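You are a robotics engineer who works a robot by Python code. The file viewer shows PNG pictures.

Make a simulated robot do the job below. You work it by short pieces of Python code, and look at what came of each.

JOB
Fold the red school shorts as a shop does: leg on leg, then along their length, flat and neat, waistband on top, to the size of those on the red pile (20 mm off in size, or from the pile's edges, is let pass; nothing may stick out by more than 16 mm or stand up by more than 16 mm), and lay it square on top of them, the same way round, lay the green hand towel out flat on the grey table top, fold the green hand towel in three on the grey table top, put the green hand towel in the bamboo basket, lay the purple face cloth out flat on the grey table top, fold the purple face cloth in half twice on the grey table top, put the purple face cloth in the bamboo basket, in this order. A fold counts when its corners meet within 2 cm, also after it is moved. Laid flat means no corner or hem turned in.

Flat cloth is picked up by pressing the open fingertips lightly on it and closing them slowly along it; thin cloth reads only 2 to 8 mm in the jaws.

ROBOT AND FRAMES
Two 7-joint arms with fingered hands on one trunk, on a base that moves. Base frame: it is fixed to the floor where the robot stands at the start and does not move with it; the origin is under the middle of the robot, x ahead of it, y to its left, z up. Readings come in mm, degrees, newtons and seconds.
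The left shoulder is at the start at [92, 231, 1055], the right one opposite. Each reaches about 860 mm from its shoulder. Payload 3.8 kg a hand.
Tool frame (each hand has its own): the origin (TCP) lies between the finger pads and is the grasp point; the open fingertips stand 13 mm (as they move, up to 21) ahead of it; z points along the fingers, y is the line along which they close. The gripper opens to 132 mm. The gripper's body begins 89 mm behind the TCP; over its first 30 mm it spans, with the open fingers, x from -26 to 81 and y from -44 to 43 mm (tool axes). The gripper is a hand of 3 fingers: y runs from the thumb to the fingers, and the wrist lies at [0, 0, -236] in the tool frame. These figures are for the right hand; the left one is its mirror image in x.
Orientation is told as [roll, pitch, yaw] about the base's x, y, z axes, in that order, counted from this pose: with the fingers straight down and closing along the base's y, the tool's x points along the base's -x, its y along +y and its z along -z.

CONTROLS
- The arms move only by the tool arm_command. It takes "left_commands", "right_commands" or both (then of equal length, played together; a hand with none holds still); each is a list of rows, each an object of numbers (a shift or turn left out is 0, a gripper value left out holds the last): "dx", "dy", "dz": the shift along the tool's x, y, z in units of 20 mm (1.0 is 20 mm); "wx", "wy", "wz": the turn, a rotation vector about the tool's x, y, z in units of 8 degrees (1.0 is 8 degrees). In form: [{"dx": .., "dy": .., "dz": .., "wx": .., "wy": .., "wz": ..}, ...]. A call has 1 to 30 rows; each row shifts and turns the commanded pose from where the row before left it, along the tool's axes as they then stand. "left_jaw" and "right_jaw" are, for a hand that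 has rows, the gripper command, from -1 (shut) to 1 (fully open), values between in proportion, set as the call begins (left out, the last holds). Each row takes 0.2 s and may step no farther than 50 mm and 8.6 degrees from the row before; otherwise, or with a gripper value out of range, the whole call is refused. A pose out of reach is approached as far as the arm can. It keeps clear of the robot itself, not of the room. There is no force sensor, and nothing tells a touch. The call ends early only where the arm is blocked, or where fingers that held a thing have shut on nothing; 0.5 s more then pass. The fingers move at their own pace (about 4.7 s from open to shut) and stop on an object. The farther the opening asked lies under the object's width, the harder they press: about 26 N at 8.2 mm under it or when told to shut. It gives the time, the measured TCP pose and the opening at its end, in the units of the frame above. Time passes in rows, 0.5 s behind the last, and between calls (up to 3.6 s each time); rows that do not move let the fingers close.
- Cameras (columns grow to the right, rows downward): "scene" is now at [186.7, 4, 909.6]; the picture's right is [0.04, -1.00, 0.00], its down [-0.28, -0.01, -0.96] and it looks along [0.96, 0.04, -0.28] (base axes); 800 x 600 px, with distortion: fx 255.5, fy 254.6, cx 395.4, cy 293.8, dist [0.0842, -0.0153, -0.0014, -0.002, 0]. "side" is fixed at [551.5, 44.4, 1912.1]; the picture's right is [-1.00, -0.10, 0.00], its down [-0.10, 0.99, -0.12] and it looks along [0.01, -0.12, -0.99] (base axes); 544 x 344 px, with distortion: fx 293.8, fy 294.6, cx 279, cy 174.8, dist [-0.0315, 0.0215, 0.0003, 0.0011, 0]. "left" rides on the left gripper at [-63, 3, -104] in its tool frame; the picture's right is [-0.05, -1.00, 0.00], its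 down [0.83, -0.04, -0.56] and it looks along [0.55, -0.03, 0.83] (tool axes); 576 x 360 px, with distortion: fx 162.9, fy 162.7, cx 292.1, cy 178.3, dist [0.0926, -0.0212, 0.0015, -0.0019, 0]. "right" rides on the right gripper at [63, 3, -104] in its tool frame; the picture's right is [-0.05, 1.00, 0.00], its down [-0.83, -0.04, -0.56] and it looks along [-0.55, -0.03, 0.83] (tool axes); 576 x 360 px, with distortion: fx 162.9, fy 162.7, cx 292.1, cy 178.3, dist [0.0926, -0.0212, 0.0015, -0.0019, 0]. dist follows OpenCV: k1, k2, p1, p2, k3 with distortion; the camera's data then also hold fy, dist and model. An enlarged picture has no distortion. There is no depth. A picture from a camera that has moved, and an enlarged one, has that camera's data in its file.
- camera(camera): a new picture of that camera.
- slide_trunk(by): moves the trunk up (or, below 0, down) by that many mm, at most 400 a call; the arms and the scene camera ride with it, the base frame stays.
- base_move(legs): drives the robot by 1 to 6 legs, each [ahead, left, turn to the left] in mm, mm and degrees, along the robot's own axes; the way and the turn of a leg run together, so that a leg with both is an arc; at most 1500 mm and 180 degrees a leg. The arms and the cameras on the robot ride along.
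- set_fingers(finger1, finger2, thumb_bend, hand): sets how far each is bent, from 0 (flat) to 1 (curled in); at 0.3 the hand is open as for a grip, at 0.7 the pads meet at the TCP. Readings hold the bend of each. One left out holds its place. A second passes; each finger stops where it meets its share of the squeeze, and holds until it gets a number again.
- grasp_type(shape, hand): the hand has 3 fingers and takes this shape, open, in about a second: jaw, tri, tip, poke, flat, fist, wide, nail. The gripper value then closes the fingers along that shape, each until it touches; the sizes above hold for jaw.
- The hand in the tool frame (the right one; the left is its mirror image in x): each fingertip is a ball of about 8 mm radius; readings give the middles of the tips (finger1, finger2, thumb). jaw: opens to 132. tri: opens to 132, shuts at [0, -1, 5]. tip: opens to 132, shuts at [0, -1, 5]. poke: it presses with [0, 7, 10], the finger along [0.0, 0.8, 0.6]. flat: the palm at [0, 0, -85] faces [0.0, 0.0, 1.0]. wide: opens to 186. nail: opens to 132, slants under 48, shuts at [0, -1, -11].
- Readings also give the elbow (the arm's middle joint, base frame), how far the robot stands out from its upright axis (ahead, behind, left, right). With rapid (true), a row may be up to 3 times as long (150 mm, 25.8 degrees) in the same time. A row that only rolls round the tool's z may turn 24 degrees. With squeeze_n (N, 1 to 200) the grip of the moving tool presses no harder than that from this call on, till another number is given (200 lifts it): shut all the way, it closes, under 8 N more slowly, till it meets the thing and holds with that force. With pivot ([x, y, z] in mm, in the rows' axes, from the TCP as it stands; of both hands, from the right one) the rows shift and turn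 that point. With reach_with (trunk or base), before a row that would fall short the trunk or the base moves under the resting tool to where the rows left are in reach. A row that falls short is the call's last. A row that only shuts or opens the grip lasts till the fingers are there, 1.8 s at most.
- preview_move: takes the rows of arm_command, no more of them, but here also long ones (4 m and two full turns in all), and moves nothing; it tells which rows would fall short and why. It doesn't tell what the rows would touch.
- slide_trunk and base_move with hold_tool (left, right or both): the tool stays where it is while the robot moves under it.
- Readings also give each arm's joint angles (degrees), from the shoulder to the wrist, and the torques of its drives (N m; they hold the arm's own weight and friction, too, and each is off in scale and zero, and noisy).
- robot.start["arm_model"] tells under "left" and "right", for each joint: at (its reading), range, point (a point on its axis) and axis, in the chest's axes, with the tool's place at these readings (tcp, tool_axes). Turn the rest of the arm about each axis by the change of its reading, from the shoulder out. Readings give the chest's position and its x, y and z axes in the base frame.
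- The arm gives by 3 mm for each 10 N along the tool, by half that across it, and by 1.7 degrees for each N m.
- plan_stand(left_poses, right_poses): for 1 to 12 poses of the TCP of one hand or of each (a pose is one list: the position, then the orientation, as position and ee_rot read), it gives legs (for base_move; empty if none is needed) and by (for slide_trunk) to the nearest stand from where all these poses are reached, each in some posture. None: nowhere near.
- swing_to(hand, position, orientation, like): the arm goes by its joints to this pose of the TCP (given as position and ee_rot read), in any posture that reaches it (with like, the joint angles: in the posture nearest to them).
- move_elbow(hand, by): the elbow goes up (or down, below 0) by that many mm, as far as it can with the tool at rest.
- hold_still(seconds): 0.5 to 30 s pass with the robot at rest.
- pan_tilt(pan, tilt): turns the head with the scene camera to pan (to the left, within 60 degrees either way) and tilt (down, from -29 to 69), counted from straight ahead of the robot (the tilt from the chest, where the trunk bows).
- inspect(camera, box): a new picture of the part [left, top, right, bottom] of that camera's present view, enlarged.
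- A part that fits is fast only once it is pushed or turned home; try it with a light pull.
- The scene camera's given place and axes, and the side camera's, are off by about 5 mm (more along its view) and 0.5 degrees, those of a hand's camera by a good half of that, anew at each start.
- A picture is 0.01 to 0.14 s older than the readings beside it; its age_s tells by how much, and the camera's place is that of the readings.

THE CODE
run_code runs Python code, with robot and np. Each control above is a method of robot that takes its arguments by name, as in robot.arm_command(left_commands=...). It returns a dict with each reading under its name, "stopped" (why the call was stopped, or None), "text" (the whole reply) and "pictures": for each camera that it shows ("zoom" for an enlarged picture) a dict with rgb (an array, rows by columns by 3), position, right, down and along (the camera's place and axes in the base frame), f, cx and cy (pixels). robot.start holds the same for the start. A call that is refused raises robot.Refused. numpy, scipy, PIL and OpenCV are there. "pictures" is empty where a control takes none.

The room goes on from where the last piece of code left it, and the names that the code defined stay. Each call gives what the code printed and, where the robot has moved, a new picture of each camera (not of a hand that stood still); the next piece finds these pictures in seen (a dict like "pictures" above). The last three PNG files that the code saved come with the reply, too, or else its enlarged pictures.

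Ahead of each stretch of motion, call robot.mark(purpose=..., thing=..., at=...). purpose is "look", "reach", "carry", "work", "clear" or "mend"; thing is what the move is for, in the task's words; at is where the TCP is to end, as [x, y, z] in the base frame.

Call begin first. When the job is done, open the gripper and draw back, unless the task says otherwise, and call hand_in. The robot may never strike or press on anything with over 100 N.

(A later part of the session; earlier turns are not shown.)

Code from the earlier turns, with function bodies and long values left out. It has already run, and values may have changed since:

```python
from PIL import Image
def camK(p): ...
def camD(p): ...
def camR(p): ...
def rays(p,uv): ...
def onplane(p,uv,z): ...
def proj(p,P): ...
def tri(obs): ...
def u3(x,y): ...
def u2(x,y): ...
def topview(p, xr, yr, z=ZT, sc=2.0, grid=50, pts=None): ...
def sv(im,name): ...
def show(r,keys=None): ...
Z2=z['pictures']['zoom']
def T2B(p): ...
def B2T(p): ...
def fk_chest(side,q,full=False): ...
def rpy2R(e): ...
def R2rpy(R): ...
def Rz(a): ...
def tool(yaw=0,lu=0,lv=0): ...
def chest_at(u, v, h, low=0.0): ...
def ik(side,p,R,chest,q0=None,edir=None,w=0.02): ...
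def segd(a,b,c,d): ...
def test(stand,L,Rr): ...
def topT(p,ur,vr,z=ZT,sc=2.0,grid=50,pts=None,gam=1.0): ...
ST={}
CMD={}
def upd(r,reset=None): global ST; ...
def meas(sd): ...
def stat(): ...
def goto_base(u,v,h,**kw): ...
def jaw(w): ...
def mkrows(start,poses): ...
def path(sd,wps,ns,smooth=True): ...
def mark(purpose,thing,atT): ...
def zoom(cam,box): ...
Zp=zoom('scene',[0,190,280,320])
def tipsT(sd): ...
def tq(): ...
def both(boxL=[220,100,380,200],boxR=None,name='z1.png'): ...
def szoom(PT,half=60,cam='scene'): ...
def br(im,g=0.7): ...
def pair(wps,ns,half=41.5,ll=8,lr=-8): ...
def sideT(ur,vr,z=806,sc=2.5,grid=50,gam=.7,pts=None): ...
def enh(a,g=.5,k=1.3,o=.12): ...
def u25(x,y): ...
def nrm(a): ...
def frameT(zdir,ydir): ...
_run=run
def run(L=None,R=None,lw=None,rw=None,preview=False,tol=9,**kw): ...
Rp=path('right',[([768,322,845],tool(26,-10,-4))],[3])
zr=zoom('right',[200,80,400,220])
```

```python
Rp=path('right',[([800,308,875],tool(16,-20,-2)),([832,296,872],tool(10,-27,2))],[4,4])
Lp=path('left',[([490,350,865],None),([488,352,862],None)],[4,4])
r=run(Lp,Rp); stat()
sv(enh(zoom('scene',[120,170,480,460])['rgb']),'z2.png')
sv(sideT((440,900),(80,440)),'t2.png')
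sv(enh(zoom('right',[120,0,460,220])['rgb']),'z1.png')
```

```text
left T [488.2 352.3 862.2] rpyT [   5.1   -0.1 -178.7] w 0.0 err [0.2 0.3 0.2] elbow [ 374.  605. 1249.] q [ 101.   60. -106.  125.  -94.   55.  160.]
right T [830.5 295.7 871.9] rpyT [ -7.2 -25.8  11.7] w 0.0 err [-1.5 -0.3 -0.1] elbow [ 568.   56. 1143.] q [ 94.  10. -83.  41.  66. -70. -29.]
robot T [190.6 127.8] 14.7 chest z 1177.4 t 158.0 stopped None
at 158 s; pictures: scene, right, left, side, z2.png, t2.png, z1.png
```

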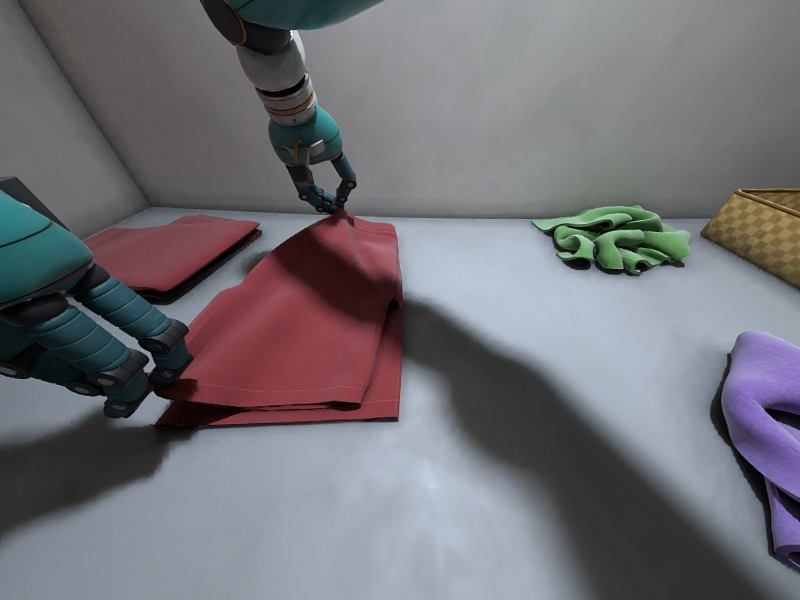

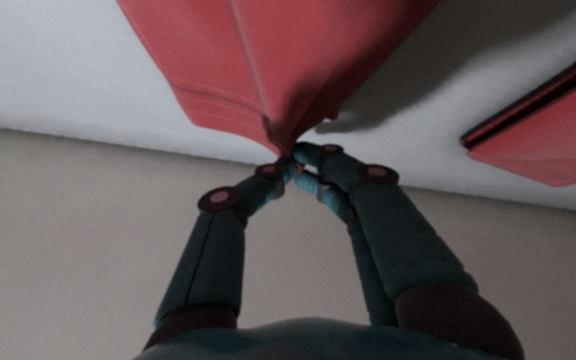

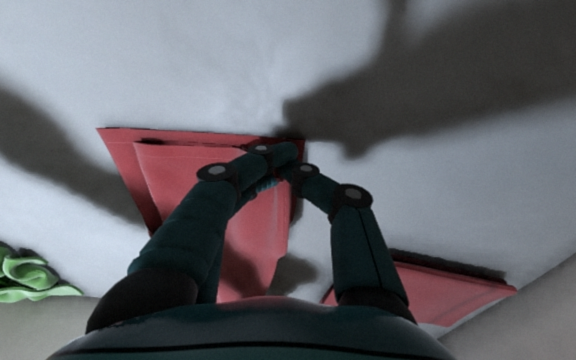

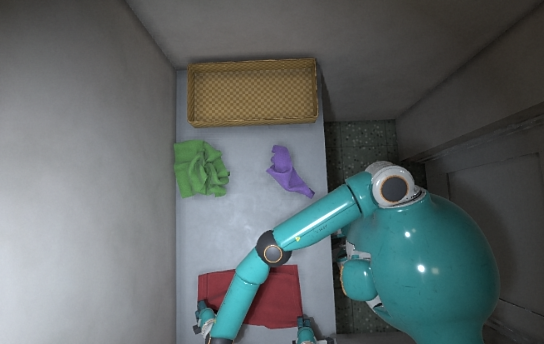

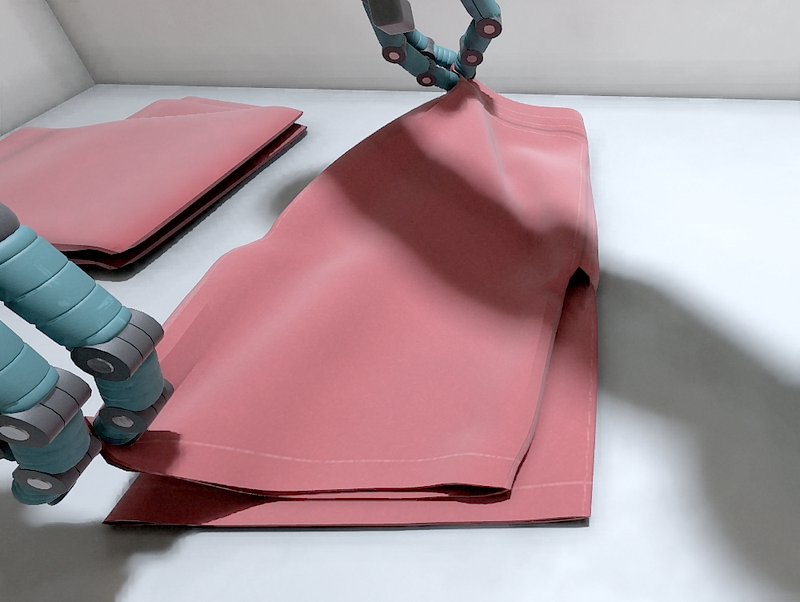

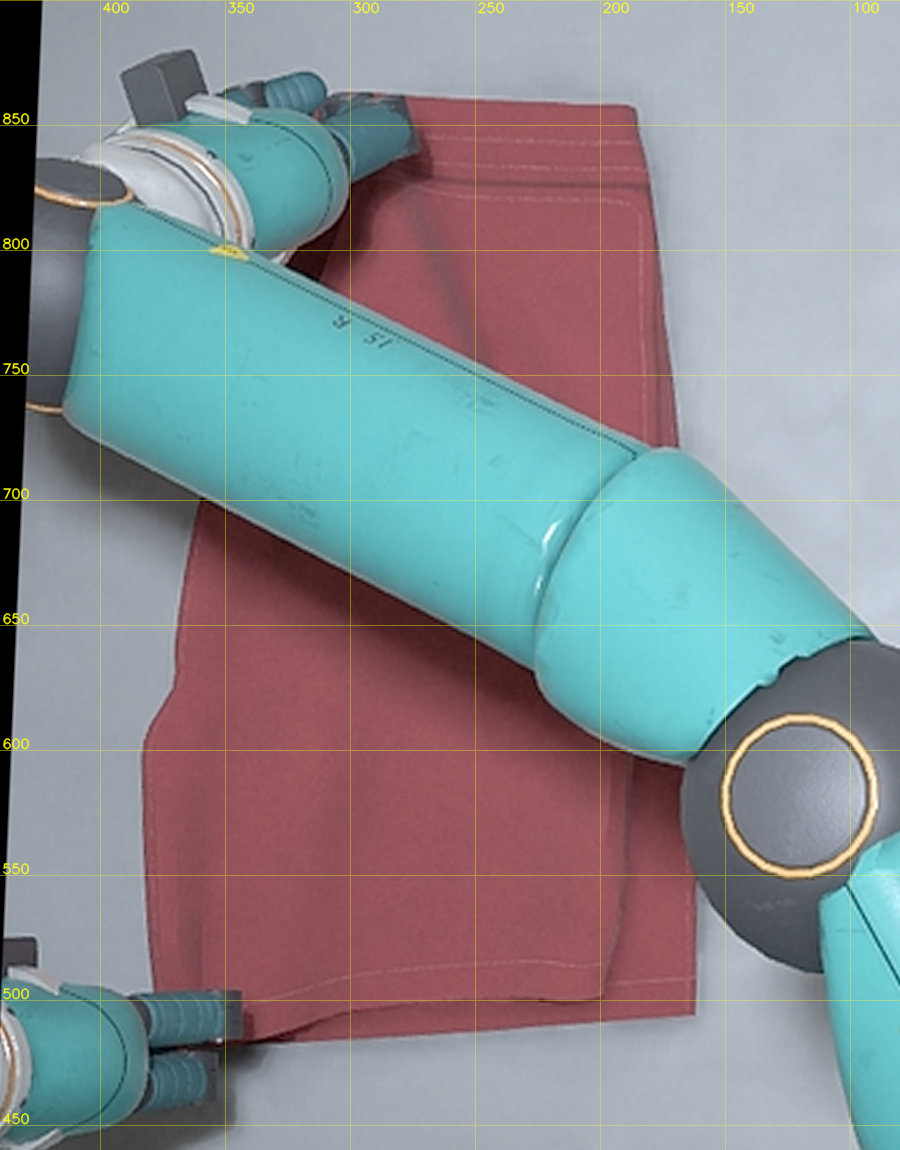

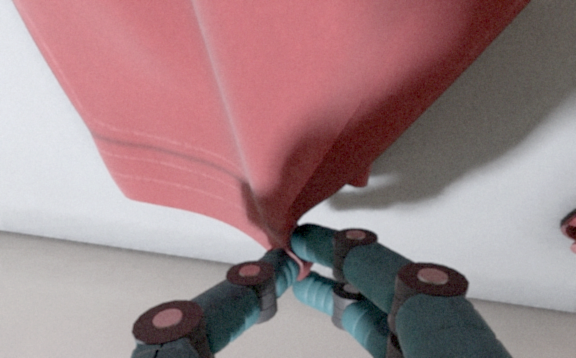

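```python
Rp=path('right',[([832,298,830],tool(8,-27,5))],[5])
Lp=path('left',[([488,354,830],None)],[5])
r=run(Lp,Rp)
Rp=path('right',[([832,300,831],None),([830,305,850],None),([790,280,900],tool(8,-20,0)),([620,140,900],tool(4,-5,-3))],[4,2,3,7])
r=run(None,Rp,rw=30); stat()
sv(enh(zoom('scene',[120,190,480,460])['rgb']),'z2.png')
sv(sideT((440,900),(80,440)),'t2.png')
zr=zoom('right',[200,0,576,235]); sv(topT(zr,(460,700),(100,340),z=807,sc=3.5,grid=20,gam=.7),'t1.png')
```

```text
left T [488.3 355.3 829.6] rpyT [   5.1   -0.2 -178.7] w 0.0 err [ 0.3  1.3 -0.4] elbow [ 381.  601. 1231.] q [  98.   58. -109.  123.  -98.   52.  161.]
right T [619.  140.8 901.1] rpyT [ 2.4 -4.8  3.8] w 28.7 err [-1.   0.8  1.1] elbow [ 598. -169. 1168.] q [ 84.  50. -75. 114.  79. -82.   2.]
robot T [190.7 127.9] 14.7 chest z 1177.6 t 164.4 stopped None
at 164 s; pictures: scene, right, left, side, z2.png, t2.png, t1.png
```

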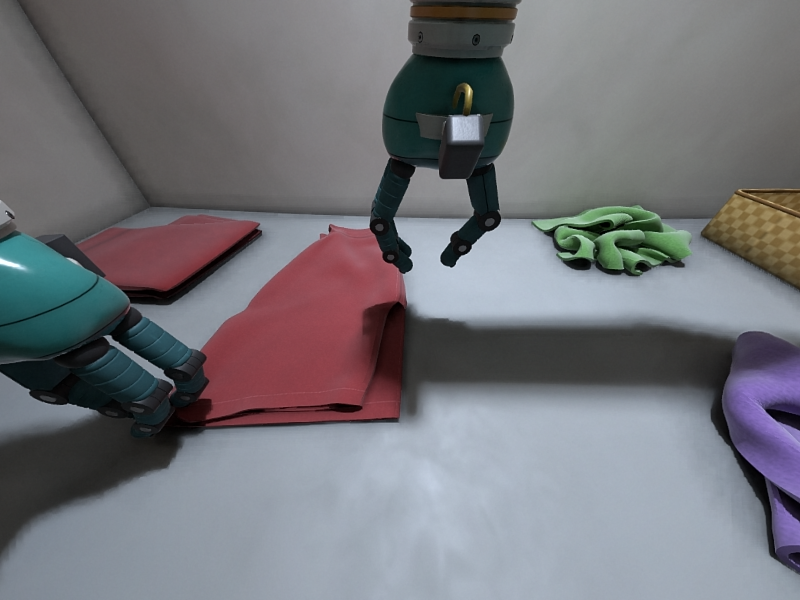

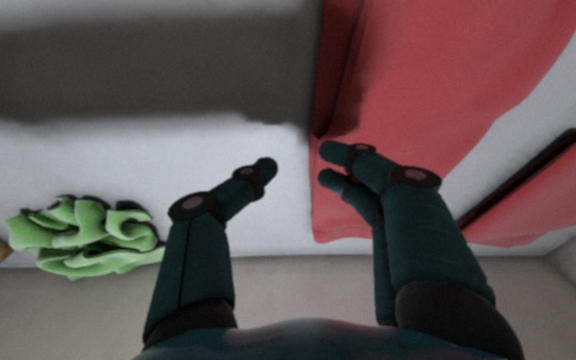

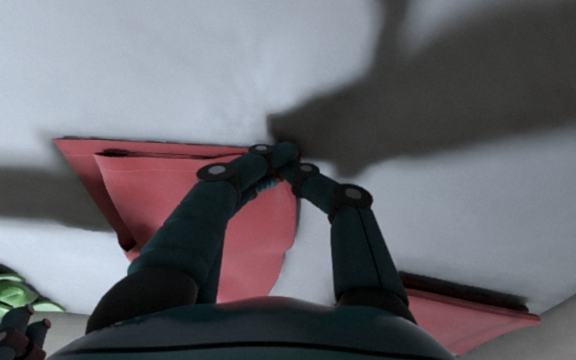

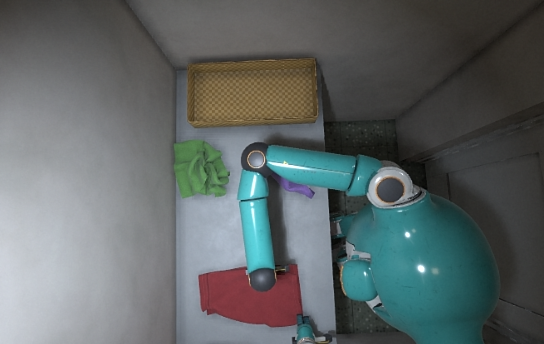

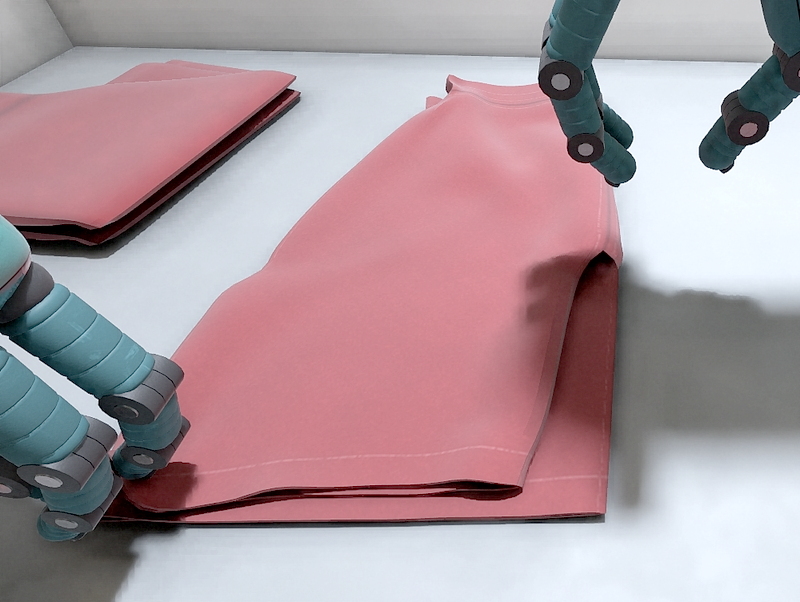

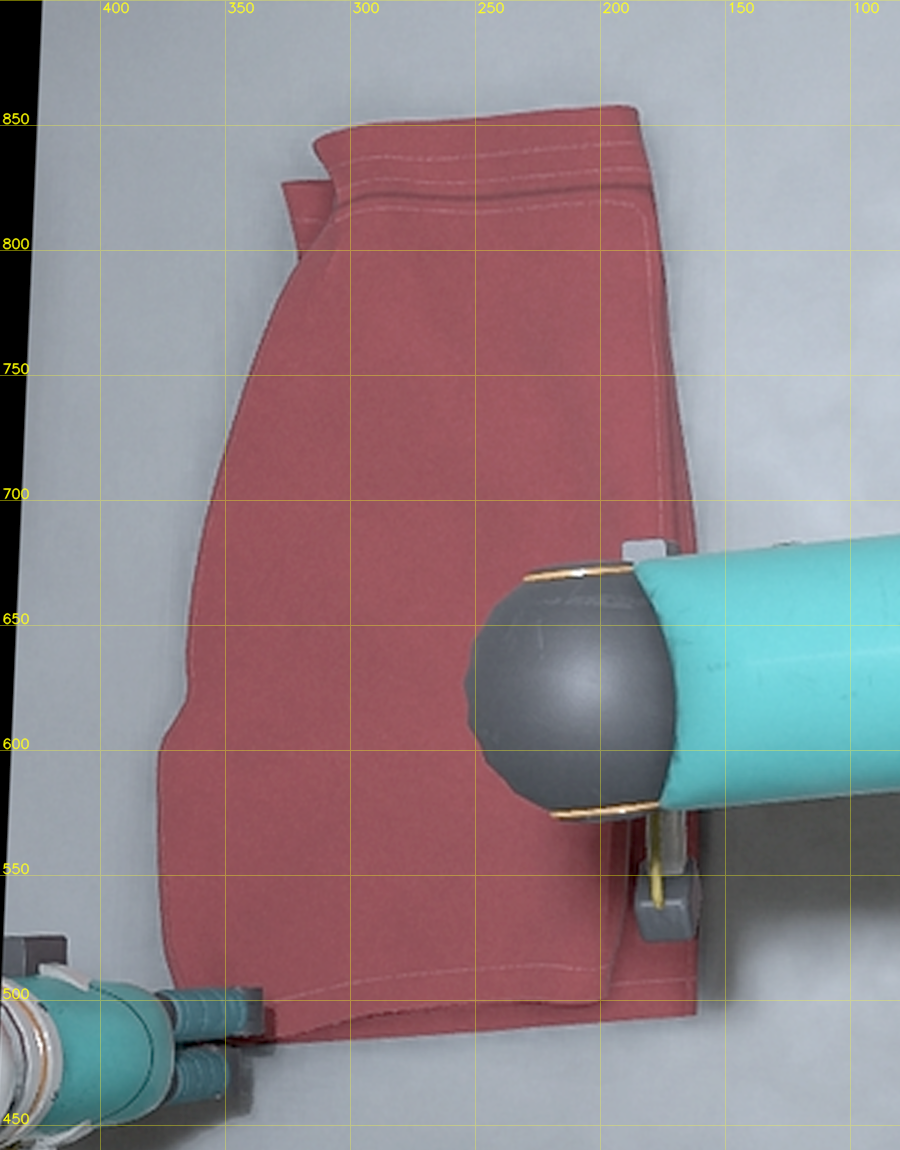

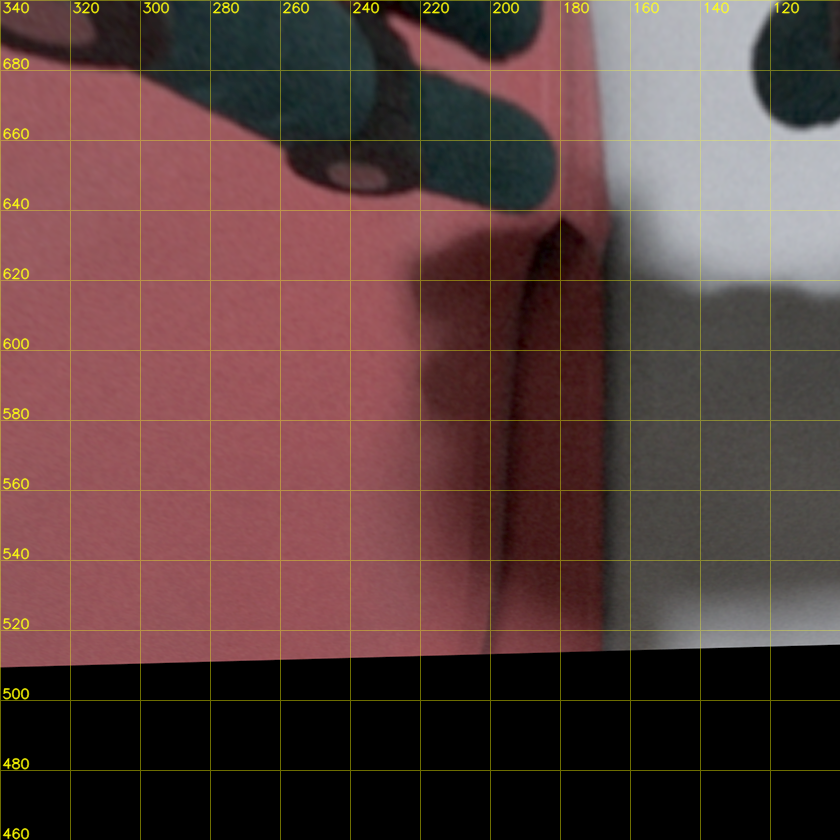

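```python
a=zoom('right',[290,0,410,150])['rgb']; Image.fromarray(enh(a,.45,1.4,.15)).resize((1152,720),Image.LANCZOS).save('z1.png')
sv(enh(zoom('scene',[310,290,420,430])['rgb']),'z2.png')
a=zoom('left',[40,120,200,260])['rgb']; Image.fromarray(enh(a)).resize((1152,720),Image.LANCZOS).save('z3.png')
```

```text
at 164 s; pictures: z1.png, z2.png, z3.png
```

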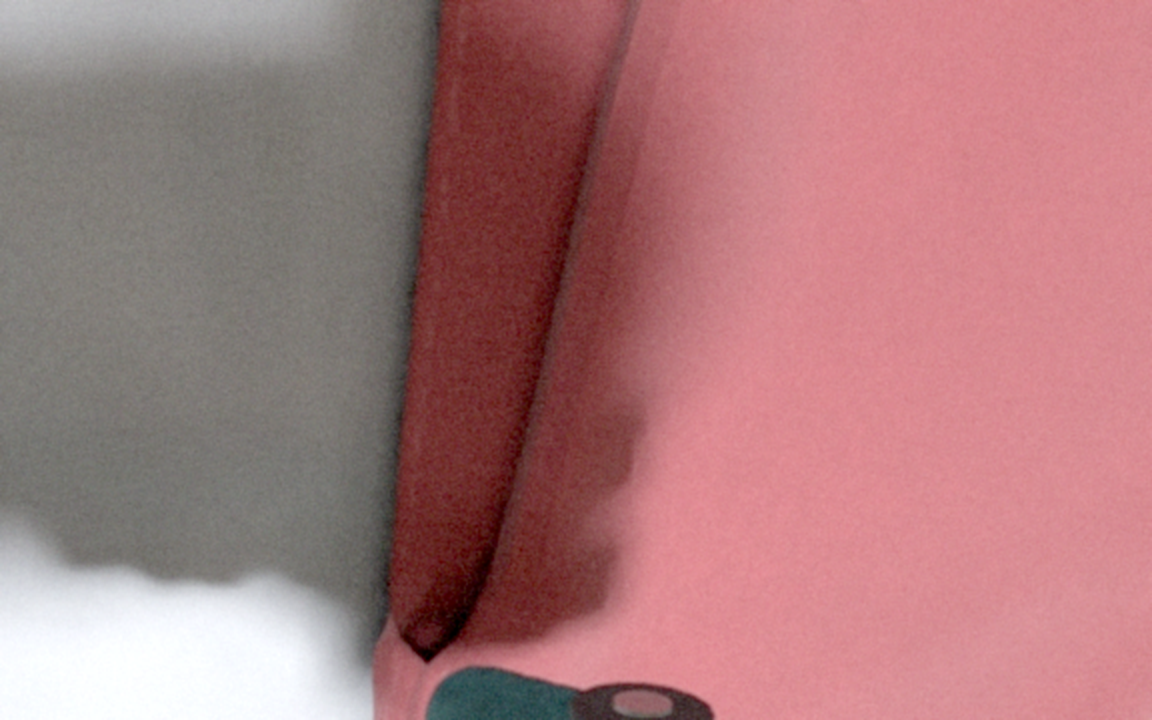

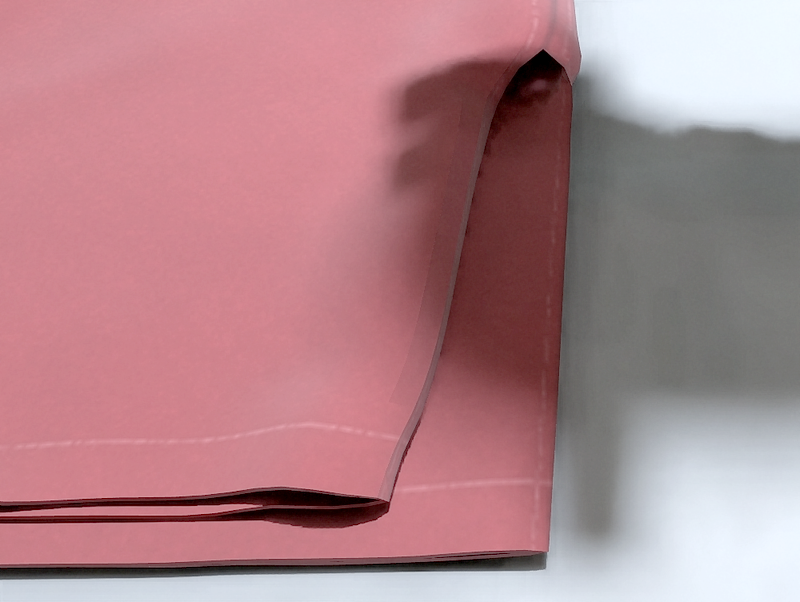

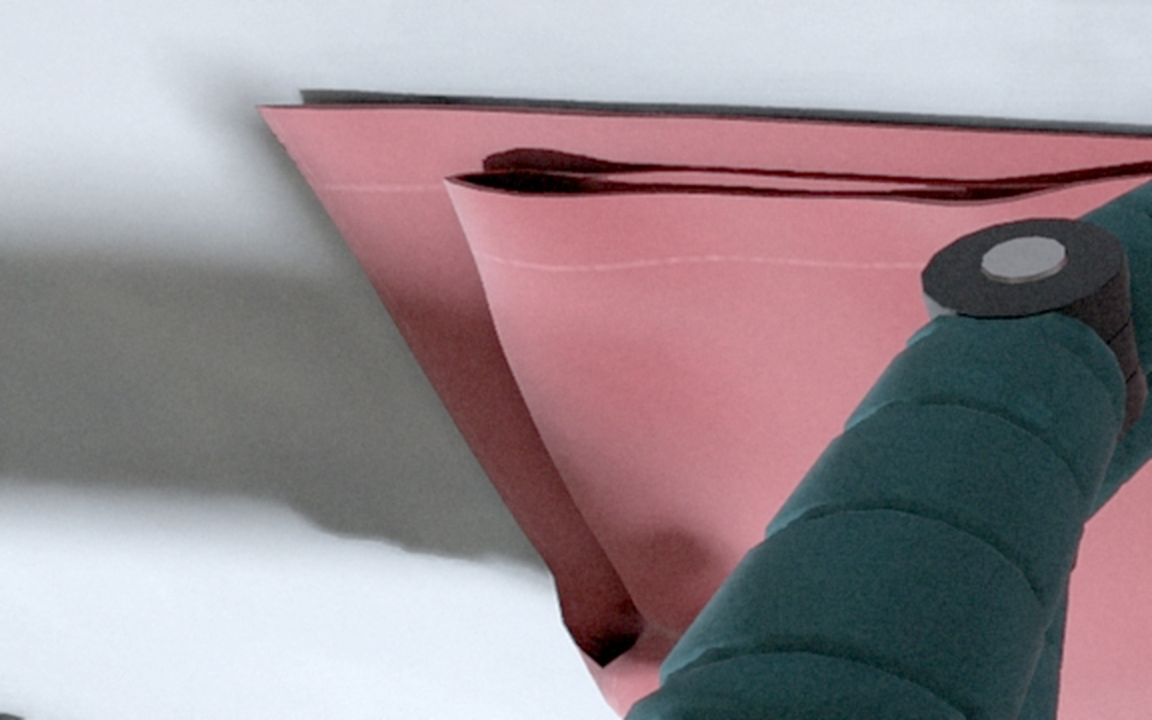

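```python
a=zoom('left',[235,170,345,305])['rgb']; Image.fromarray(enh(a,.5,1.3,.15)).resize((1152,720),Image.LANCZOS).save('z1.png')
sv(enh(zoom('scene',[170,240,330,400])['rgb']),'z2.png')
sv(sideT((480,860),(280,420),sc=3.2,grid=0,gam=.6),'t2.png')
```

```text
at 164 s; pictures: z1.png, z2.png, t2.png
```

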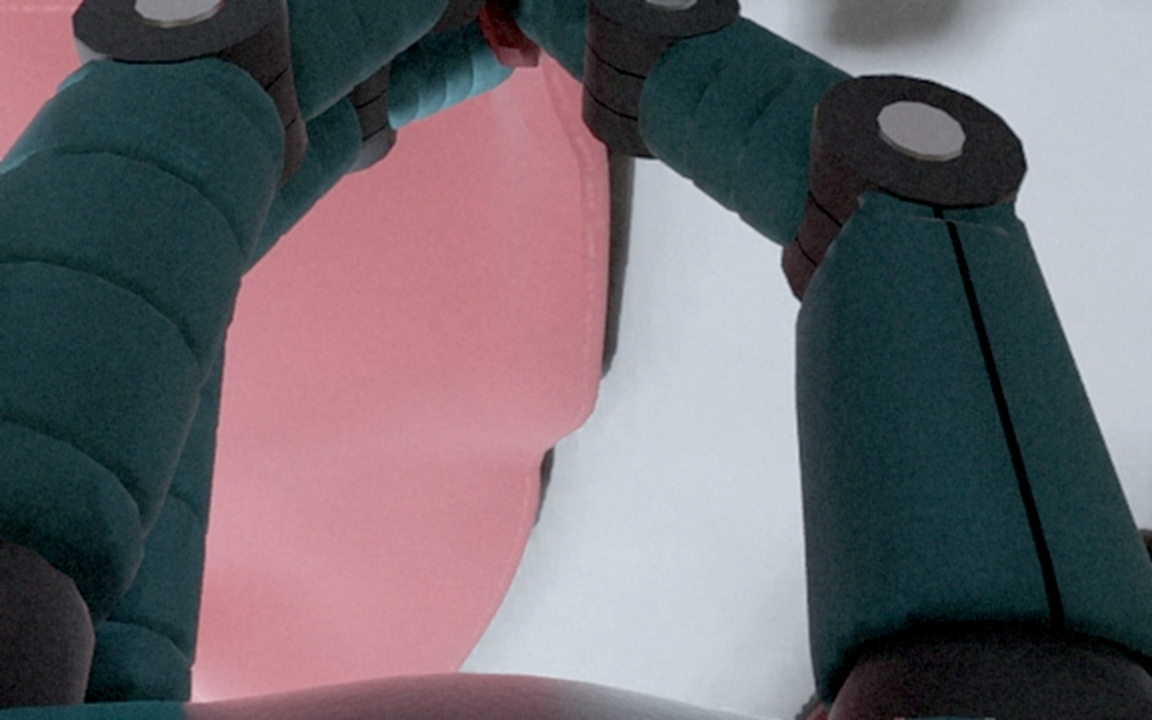

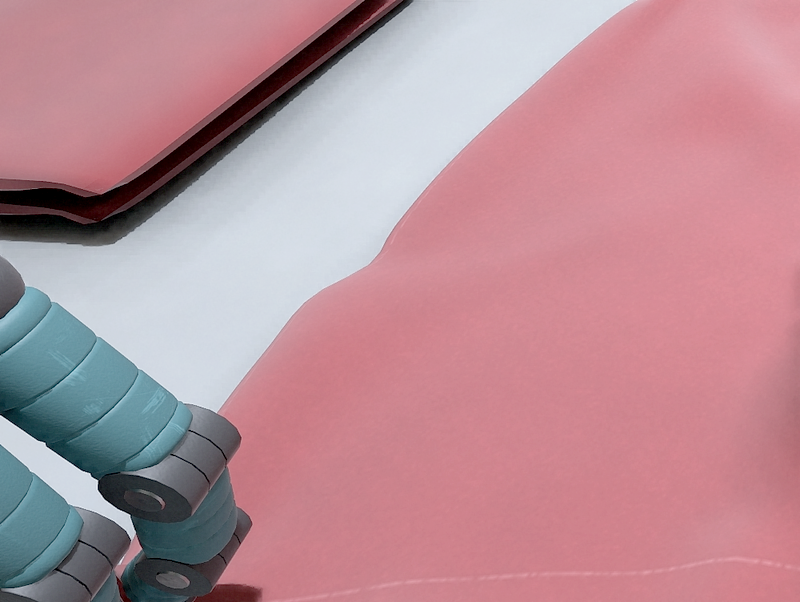

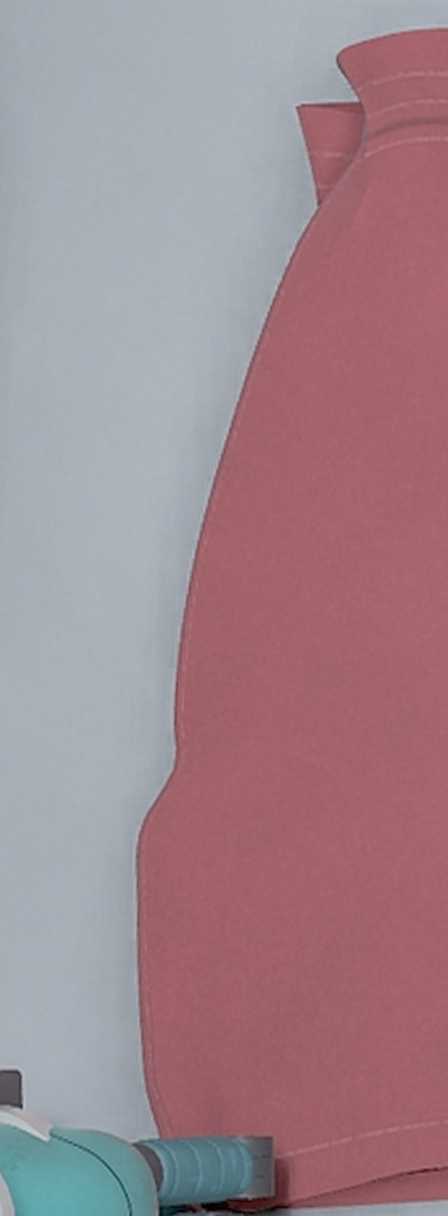

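```python
Rp=path('right',[([535,185,865],tool(2,0,6)),([522,196,840],tool(2,0,8)),([522,196,824.5],None)],[5,3,3])
r=run(None,Rp,rw=40); stat()
Rp=path('right',[([518,160,824.5],None)],[7]); r=run(None,Rp); stat()
Rp=path('right',[([518,160,850],None),([560,110,895],tool(2,0,0))],[2,4]); r=run(None,Rp)
sv(enh(zoom('scene',[120,190,480,460])['rgb']),'z2.png')
sv(sideT((440,900),(80,440)),'t2.png')
```

```text
left T [488.1 354.9 829.9] rpyT [   5.1   -0.2 -178.7] w 0.0 err [ 0.1  0.9 -0.1] elbow [ 381.  601. 1231.] q [  98.   58. -109.  123.  -98.   52.  161.]
right T [520.9 196.2 825.6] rpyT [-8.2  0.6  1.9] w 38.4 err [-1.1  0.2  1.1] elbow [ 598.  -54. 1117.] q [ 84.  28. -84. 106.  78. -88.  18.]
robot T [190.6 127.8] 14.7 chest z 1177.5 t 167.1 stopped None
left T [488.1 354.8 829.9] rpyT [   5.1   -0.2 -178.7] w 0.0 err [ 0.1  0.8 -0.1] elbow [ 381.  601. 1231.] q [  98.   58. -109.  123.  -98.   52.  161.]
right T [516.2 159.7 826.1] rpyT [-8.1  0.6  1.9] w 38.8 err [-1.8 -0.3  1.6] elbow [ 601.  -87. 1119.] q [ 82.  34. -84. 113.  77. -88.  20.]
robot T [190.6 127.8] 14.7 chest z 1177.5 t 168.7 stopped None
at 170 s; pictures: scene, right, side, z2.png, t2.png
```

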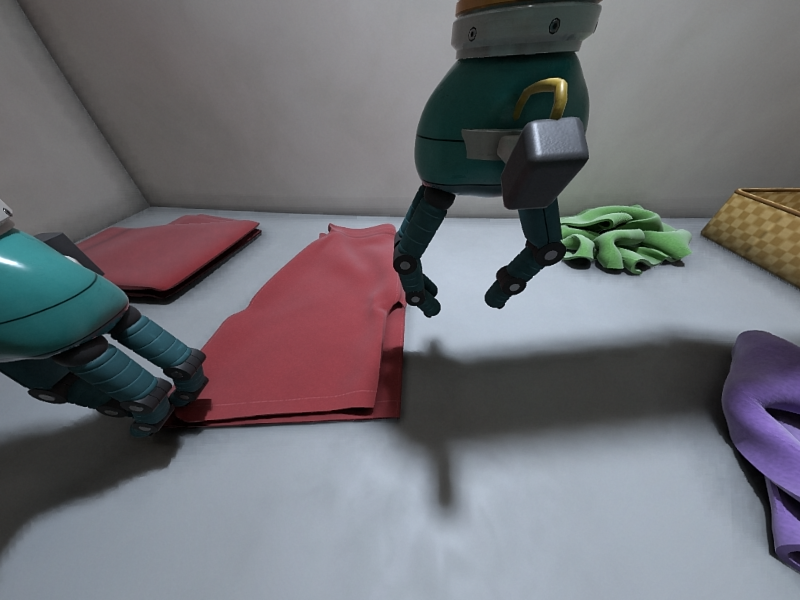

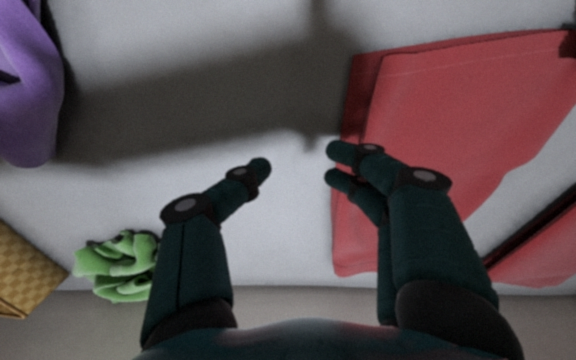

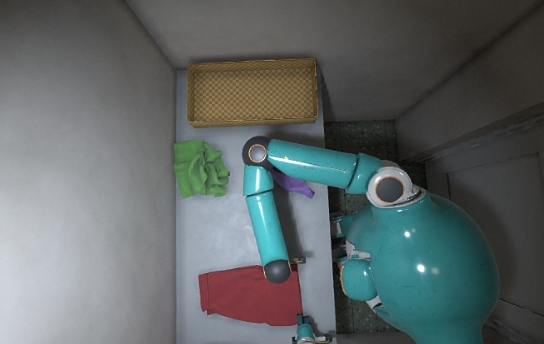

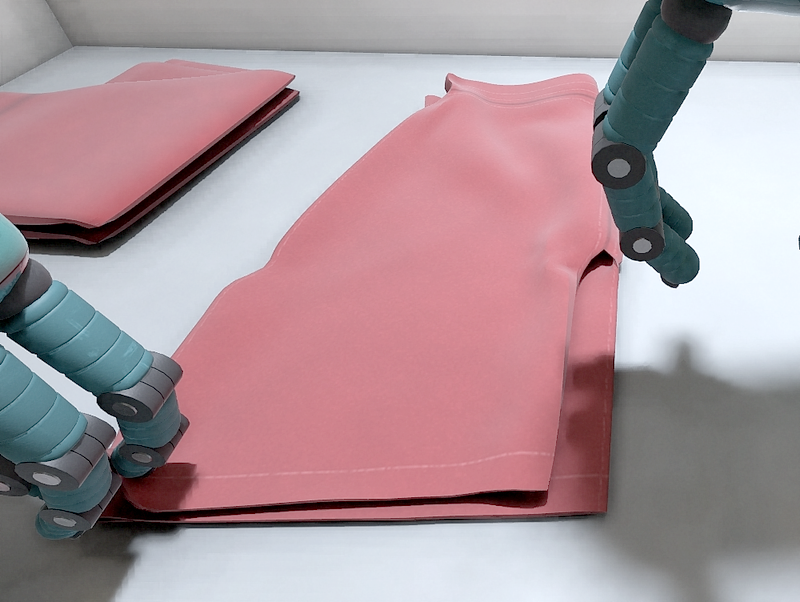

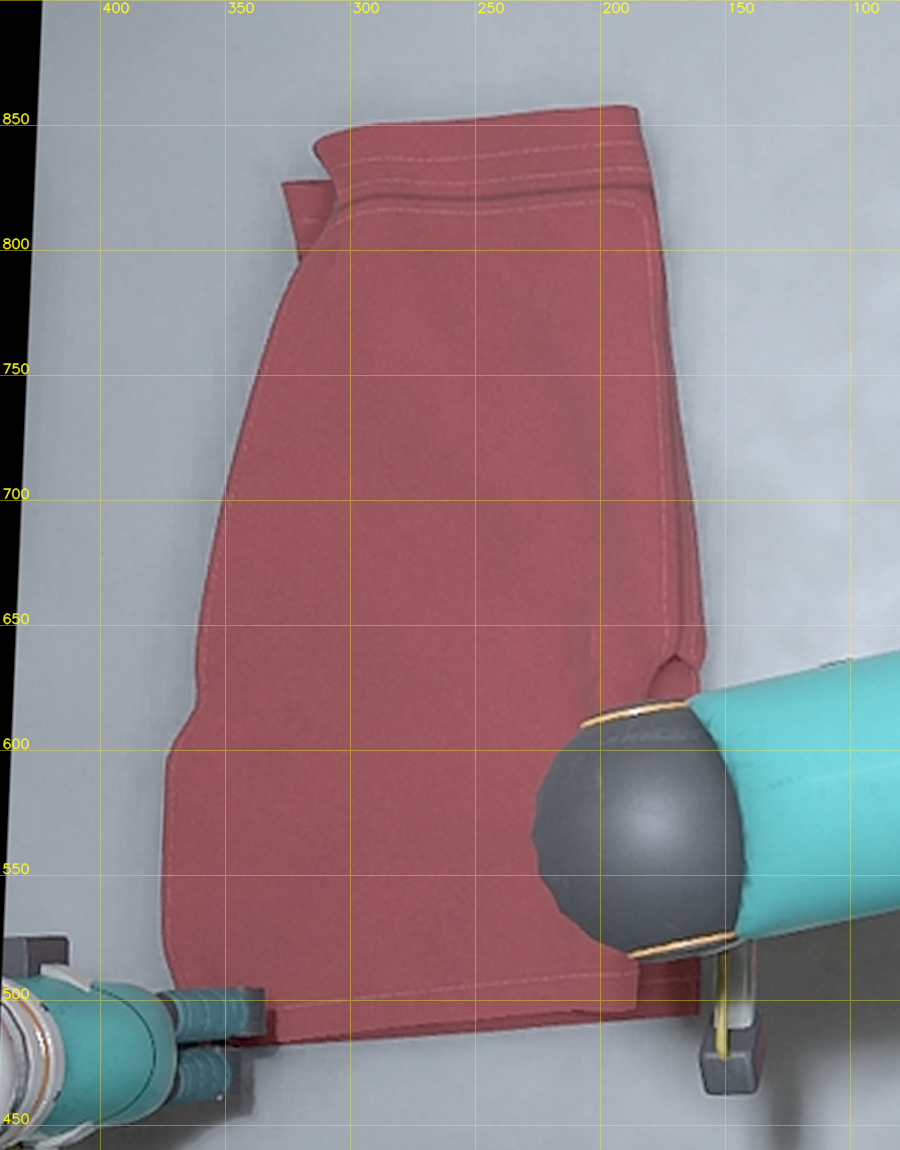

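```python
mark('clear','red school shorts',[560,400,900])
Lp=path('left',[([488,352,826],None)],[2]); r=run(Lp,None)
Lp=path('left',[([488,358,827],None),([488,362,850],None),([540,400,900],tool(150,0,4))],[4,2,5])
Rp=path('right',[(None,None),([620,60,905],tool(30,0,-3))],[6,5])
r=run(Lp,Rp,lw=30); stat()
sv(enh(zoom('scene',[120,190,480,460])['rgb']),'z2.png')
sv(sideT((440,900),(80,440)),'t2.png')
```

```text
left T [539.8 401.3 900.3] rpyT [  3.6   2.  150.4] w 31.2 err [-0.2  1.3  0.3] elbow [ 357.  613. 1268.] q [ 104.   65. -104.  115.  -82.   60.  112.]
right T [619.   59.7 906.6] rpyT [ 2.6 -1.  30. ] w 38.8 err [-1.  -0.3  1.6] elbow [ 573. -243. 1186.] q [ 82.  65. -74. 119.  87. -79. -34.]
robot T [190.6 127.8] 14.7 chest z 1176.6 t 173.9 stopped None
at 174 s; pictures: scene, right, left, side, z2.png, t2.png
```

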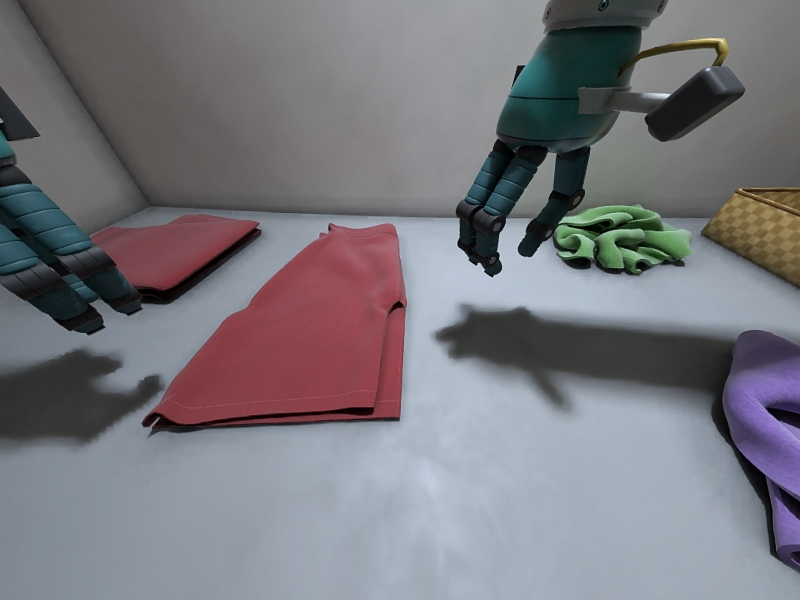

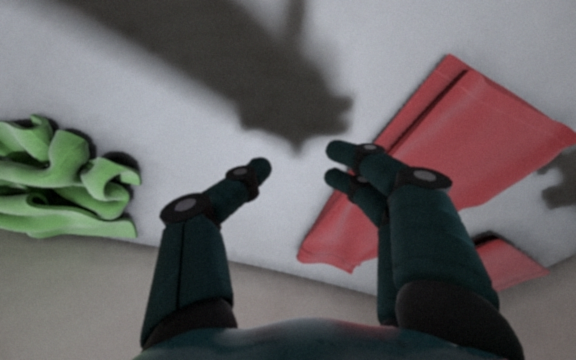

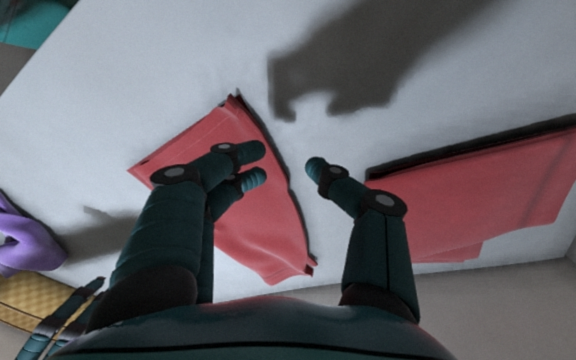

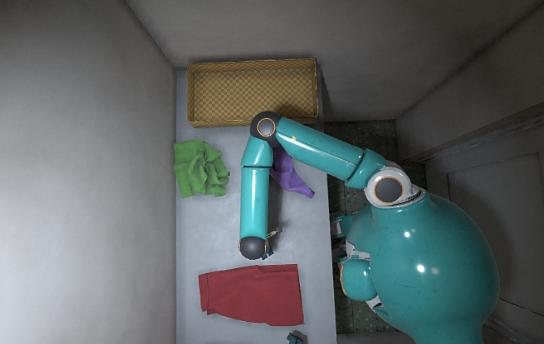

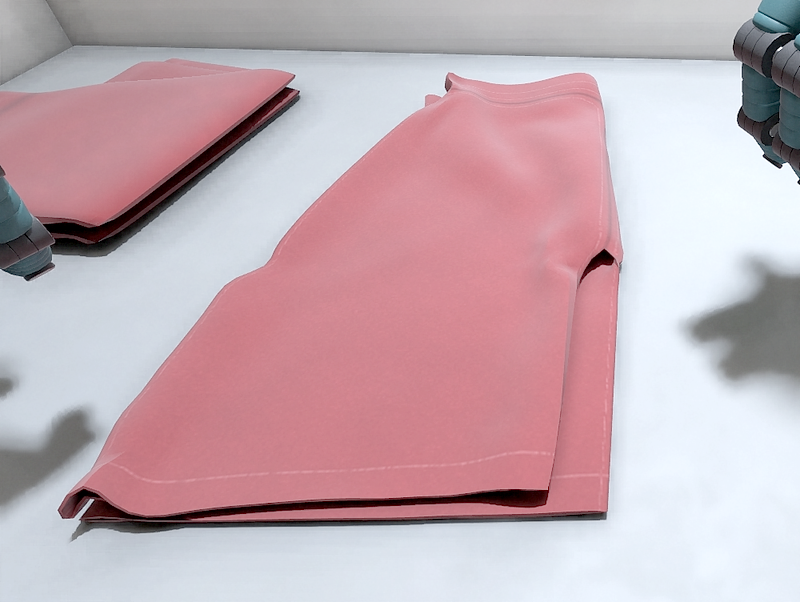

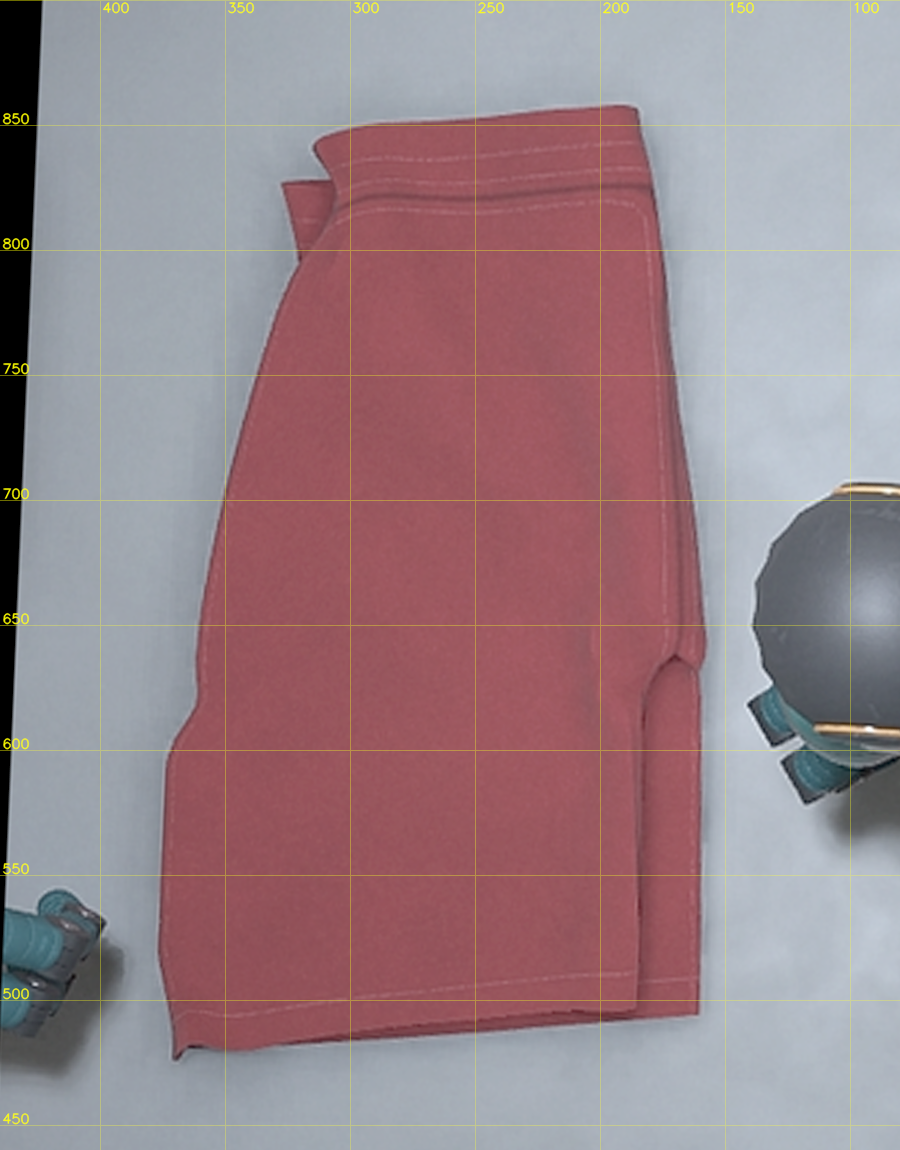

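```python
# Z2 (far view, shown x2) and Zp (near view)
PP={}
for n,a,b in [('fold_far',(1468,540),(749,196)),('fold_near',(765,788),(470,410)),('waist_near',(110,552),(35,368)),('waist_far',(605,405),(313,215)),('hem_top',(1000,409),(530,174)),('hem_low',(1092,419),(575,170)),('low_fold_far',(1462,604),(755,221)),('low_fold_near',(725,846),(462,433))]:
    X,e=tri([(Z2,u2(*a)),(Zp,b)]); PP[n]=B2T(X); print(n,B2T(X),e)
zl=zoom('left',[355,100,576,275]); Image.fromarray(enh(zl['rgb'])).resize((1152,720),Image.LANCZOS).save('z1.png')
sv(topT(zl,(600,920),(410,730),z=824,sc=3,grid=20,gam=.7),'t1.png')
zp2=zoom('scene',[0,195,275,320]); sv(topT(zp2,(600,920),(410,730),z=824,sc=3,grid=20,gam=.7),'t2.png')
```

```text
fold_far [847.6 444.4 817.1] [0.8, 0.8]
fold_near [636.  465.7 820. ] [0.8, 0.8]
waist_near [651.  673.  821.3] [0.7, 0.7]
waist_far [766.3 634.6 836.8] [2.4, 2.4]
hem_top [873.2 599.9 815.6] [0.5, 0.5]
hem_low [889.5 582.4 811.9] [0.2, 0.2]
low_fold_far [839.5 440.7 804.9] [1.1, 1.1]
low_fold_near [639.3 480.1 803.9] [1.2, 1.2]
at 174 s; pictures: z1.png, t1.png, t2.png
```

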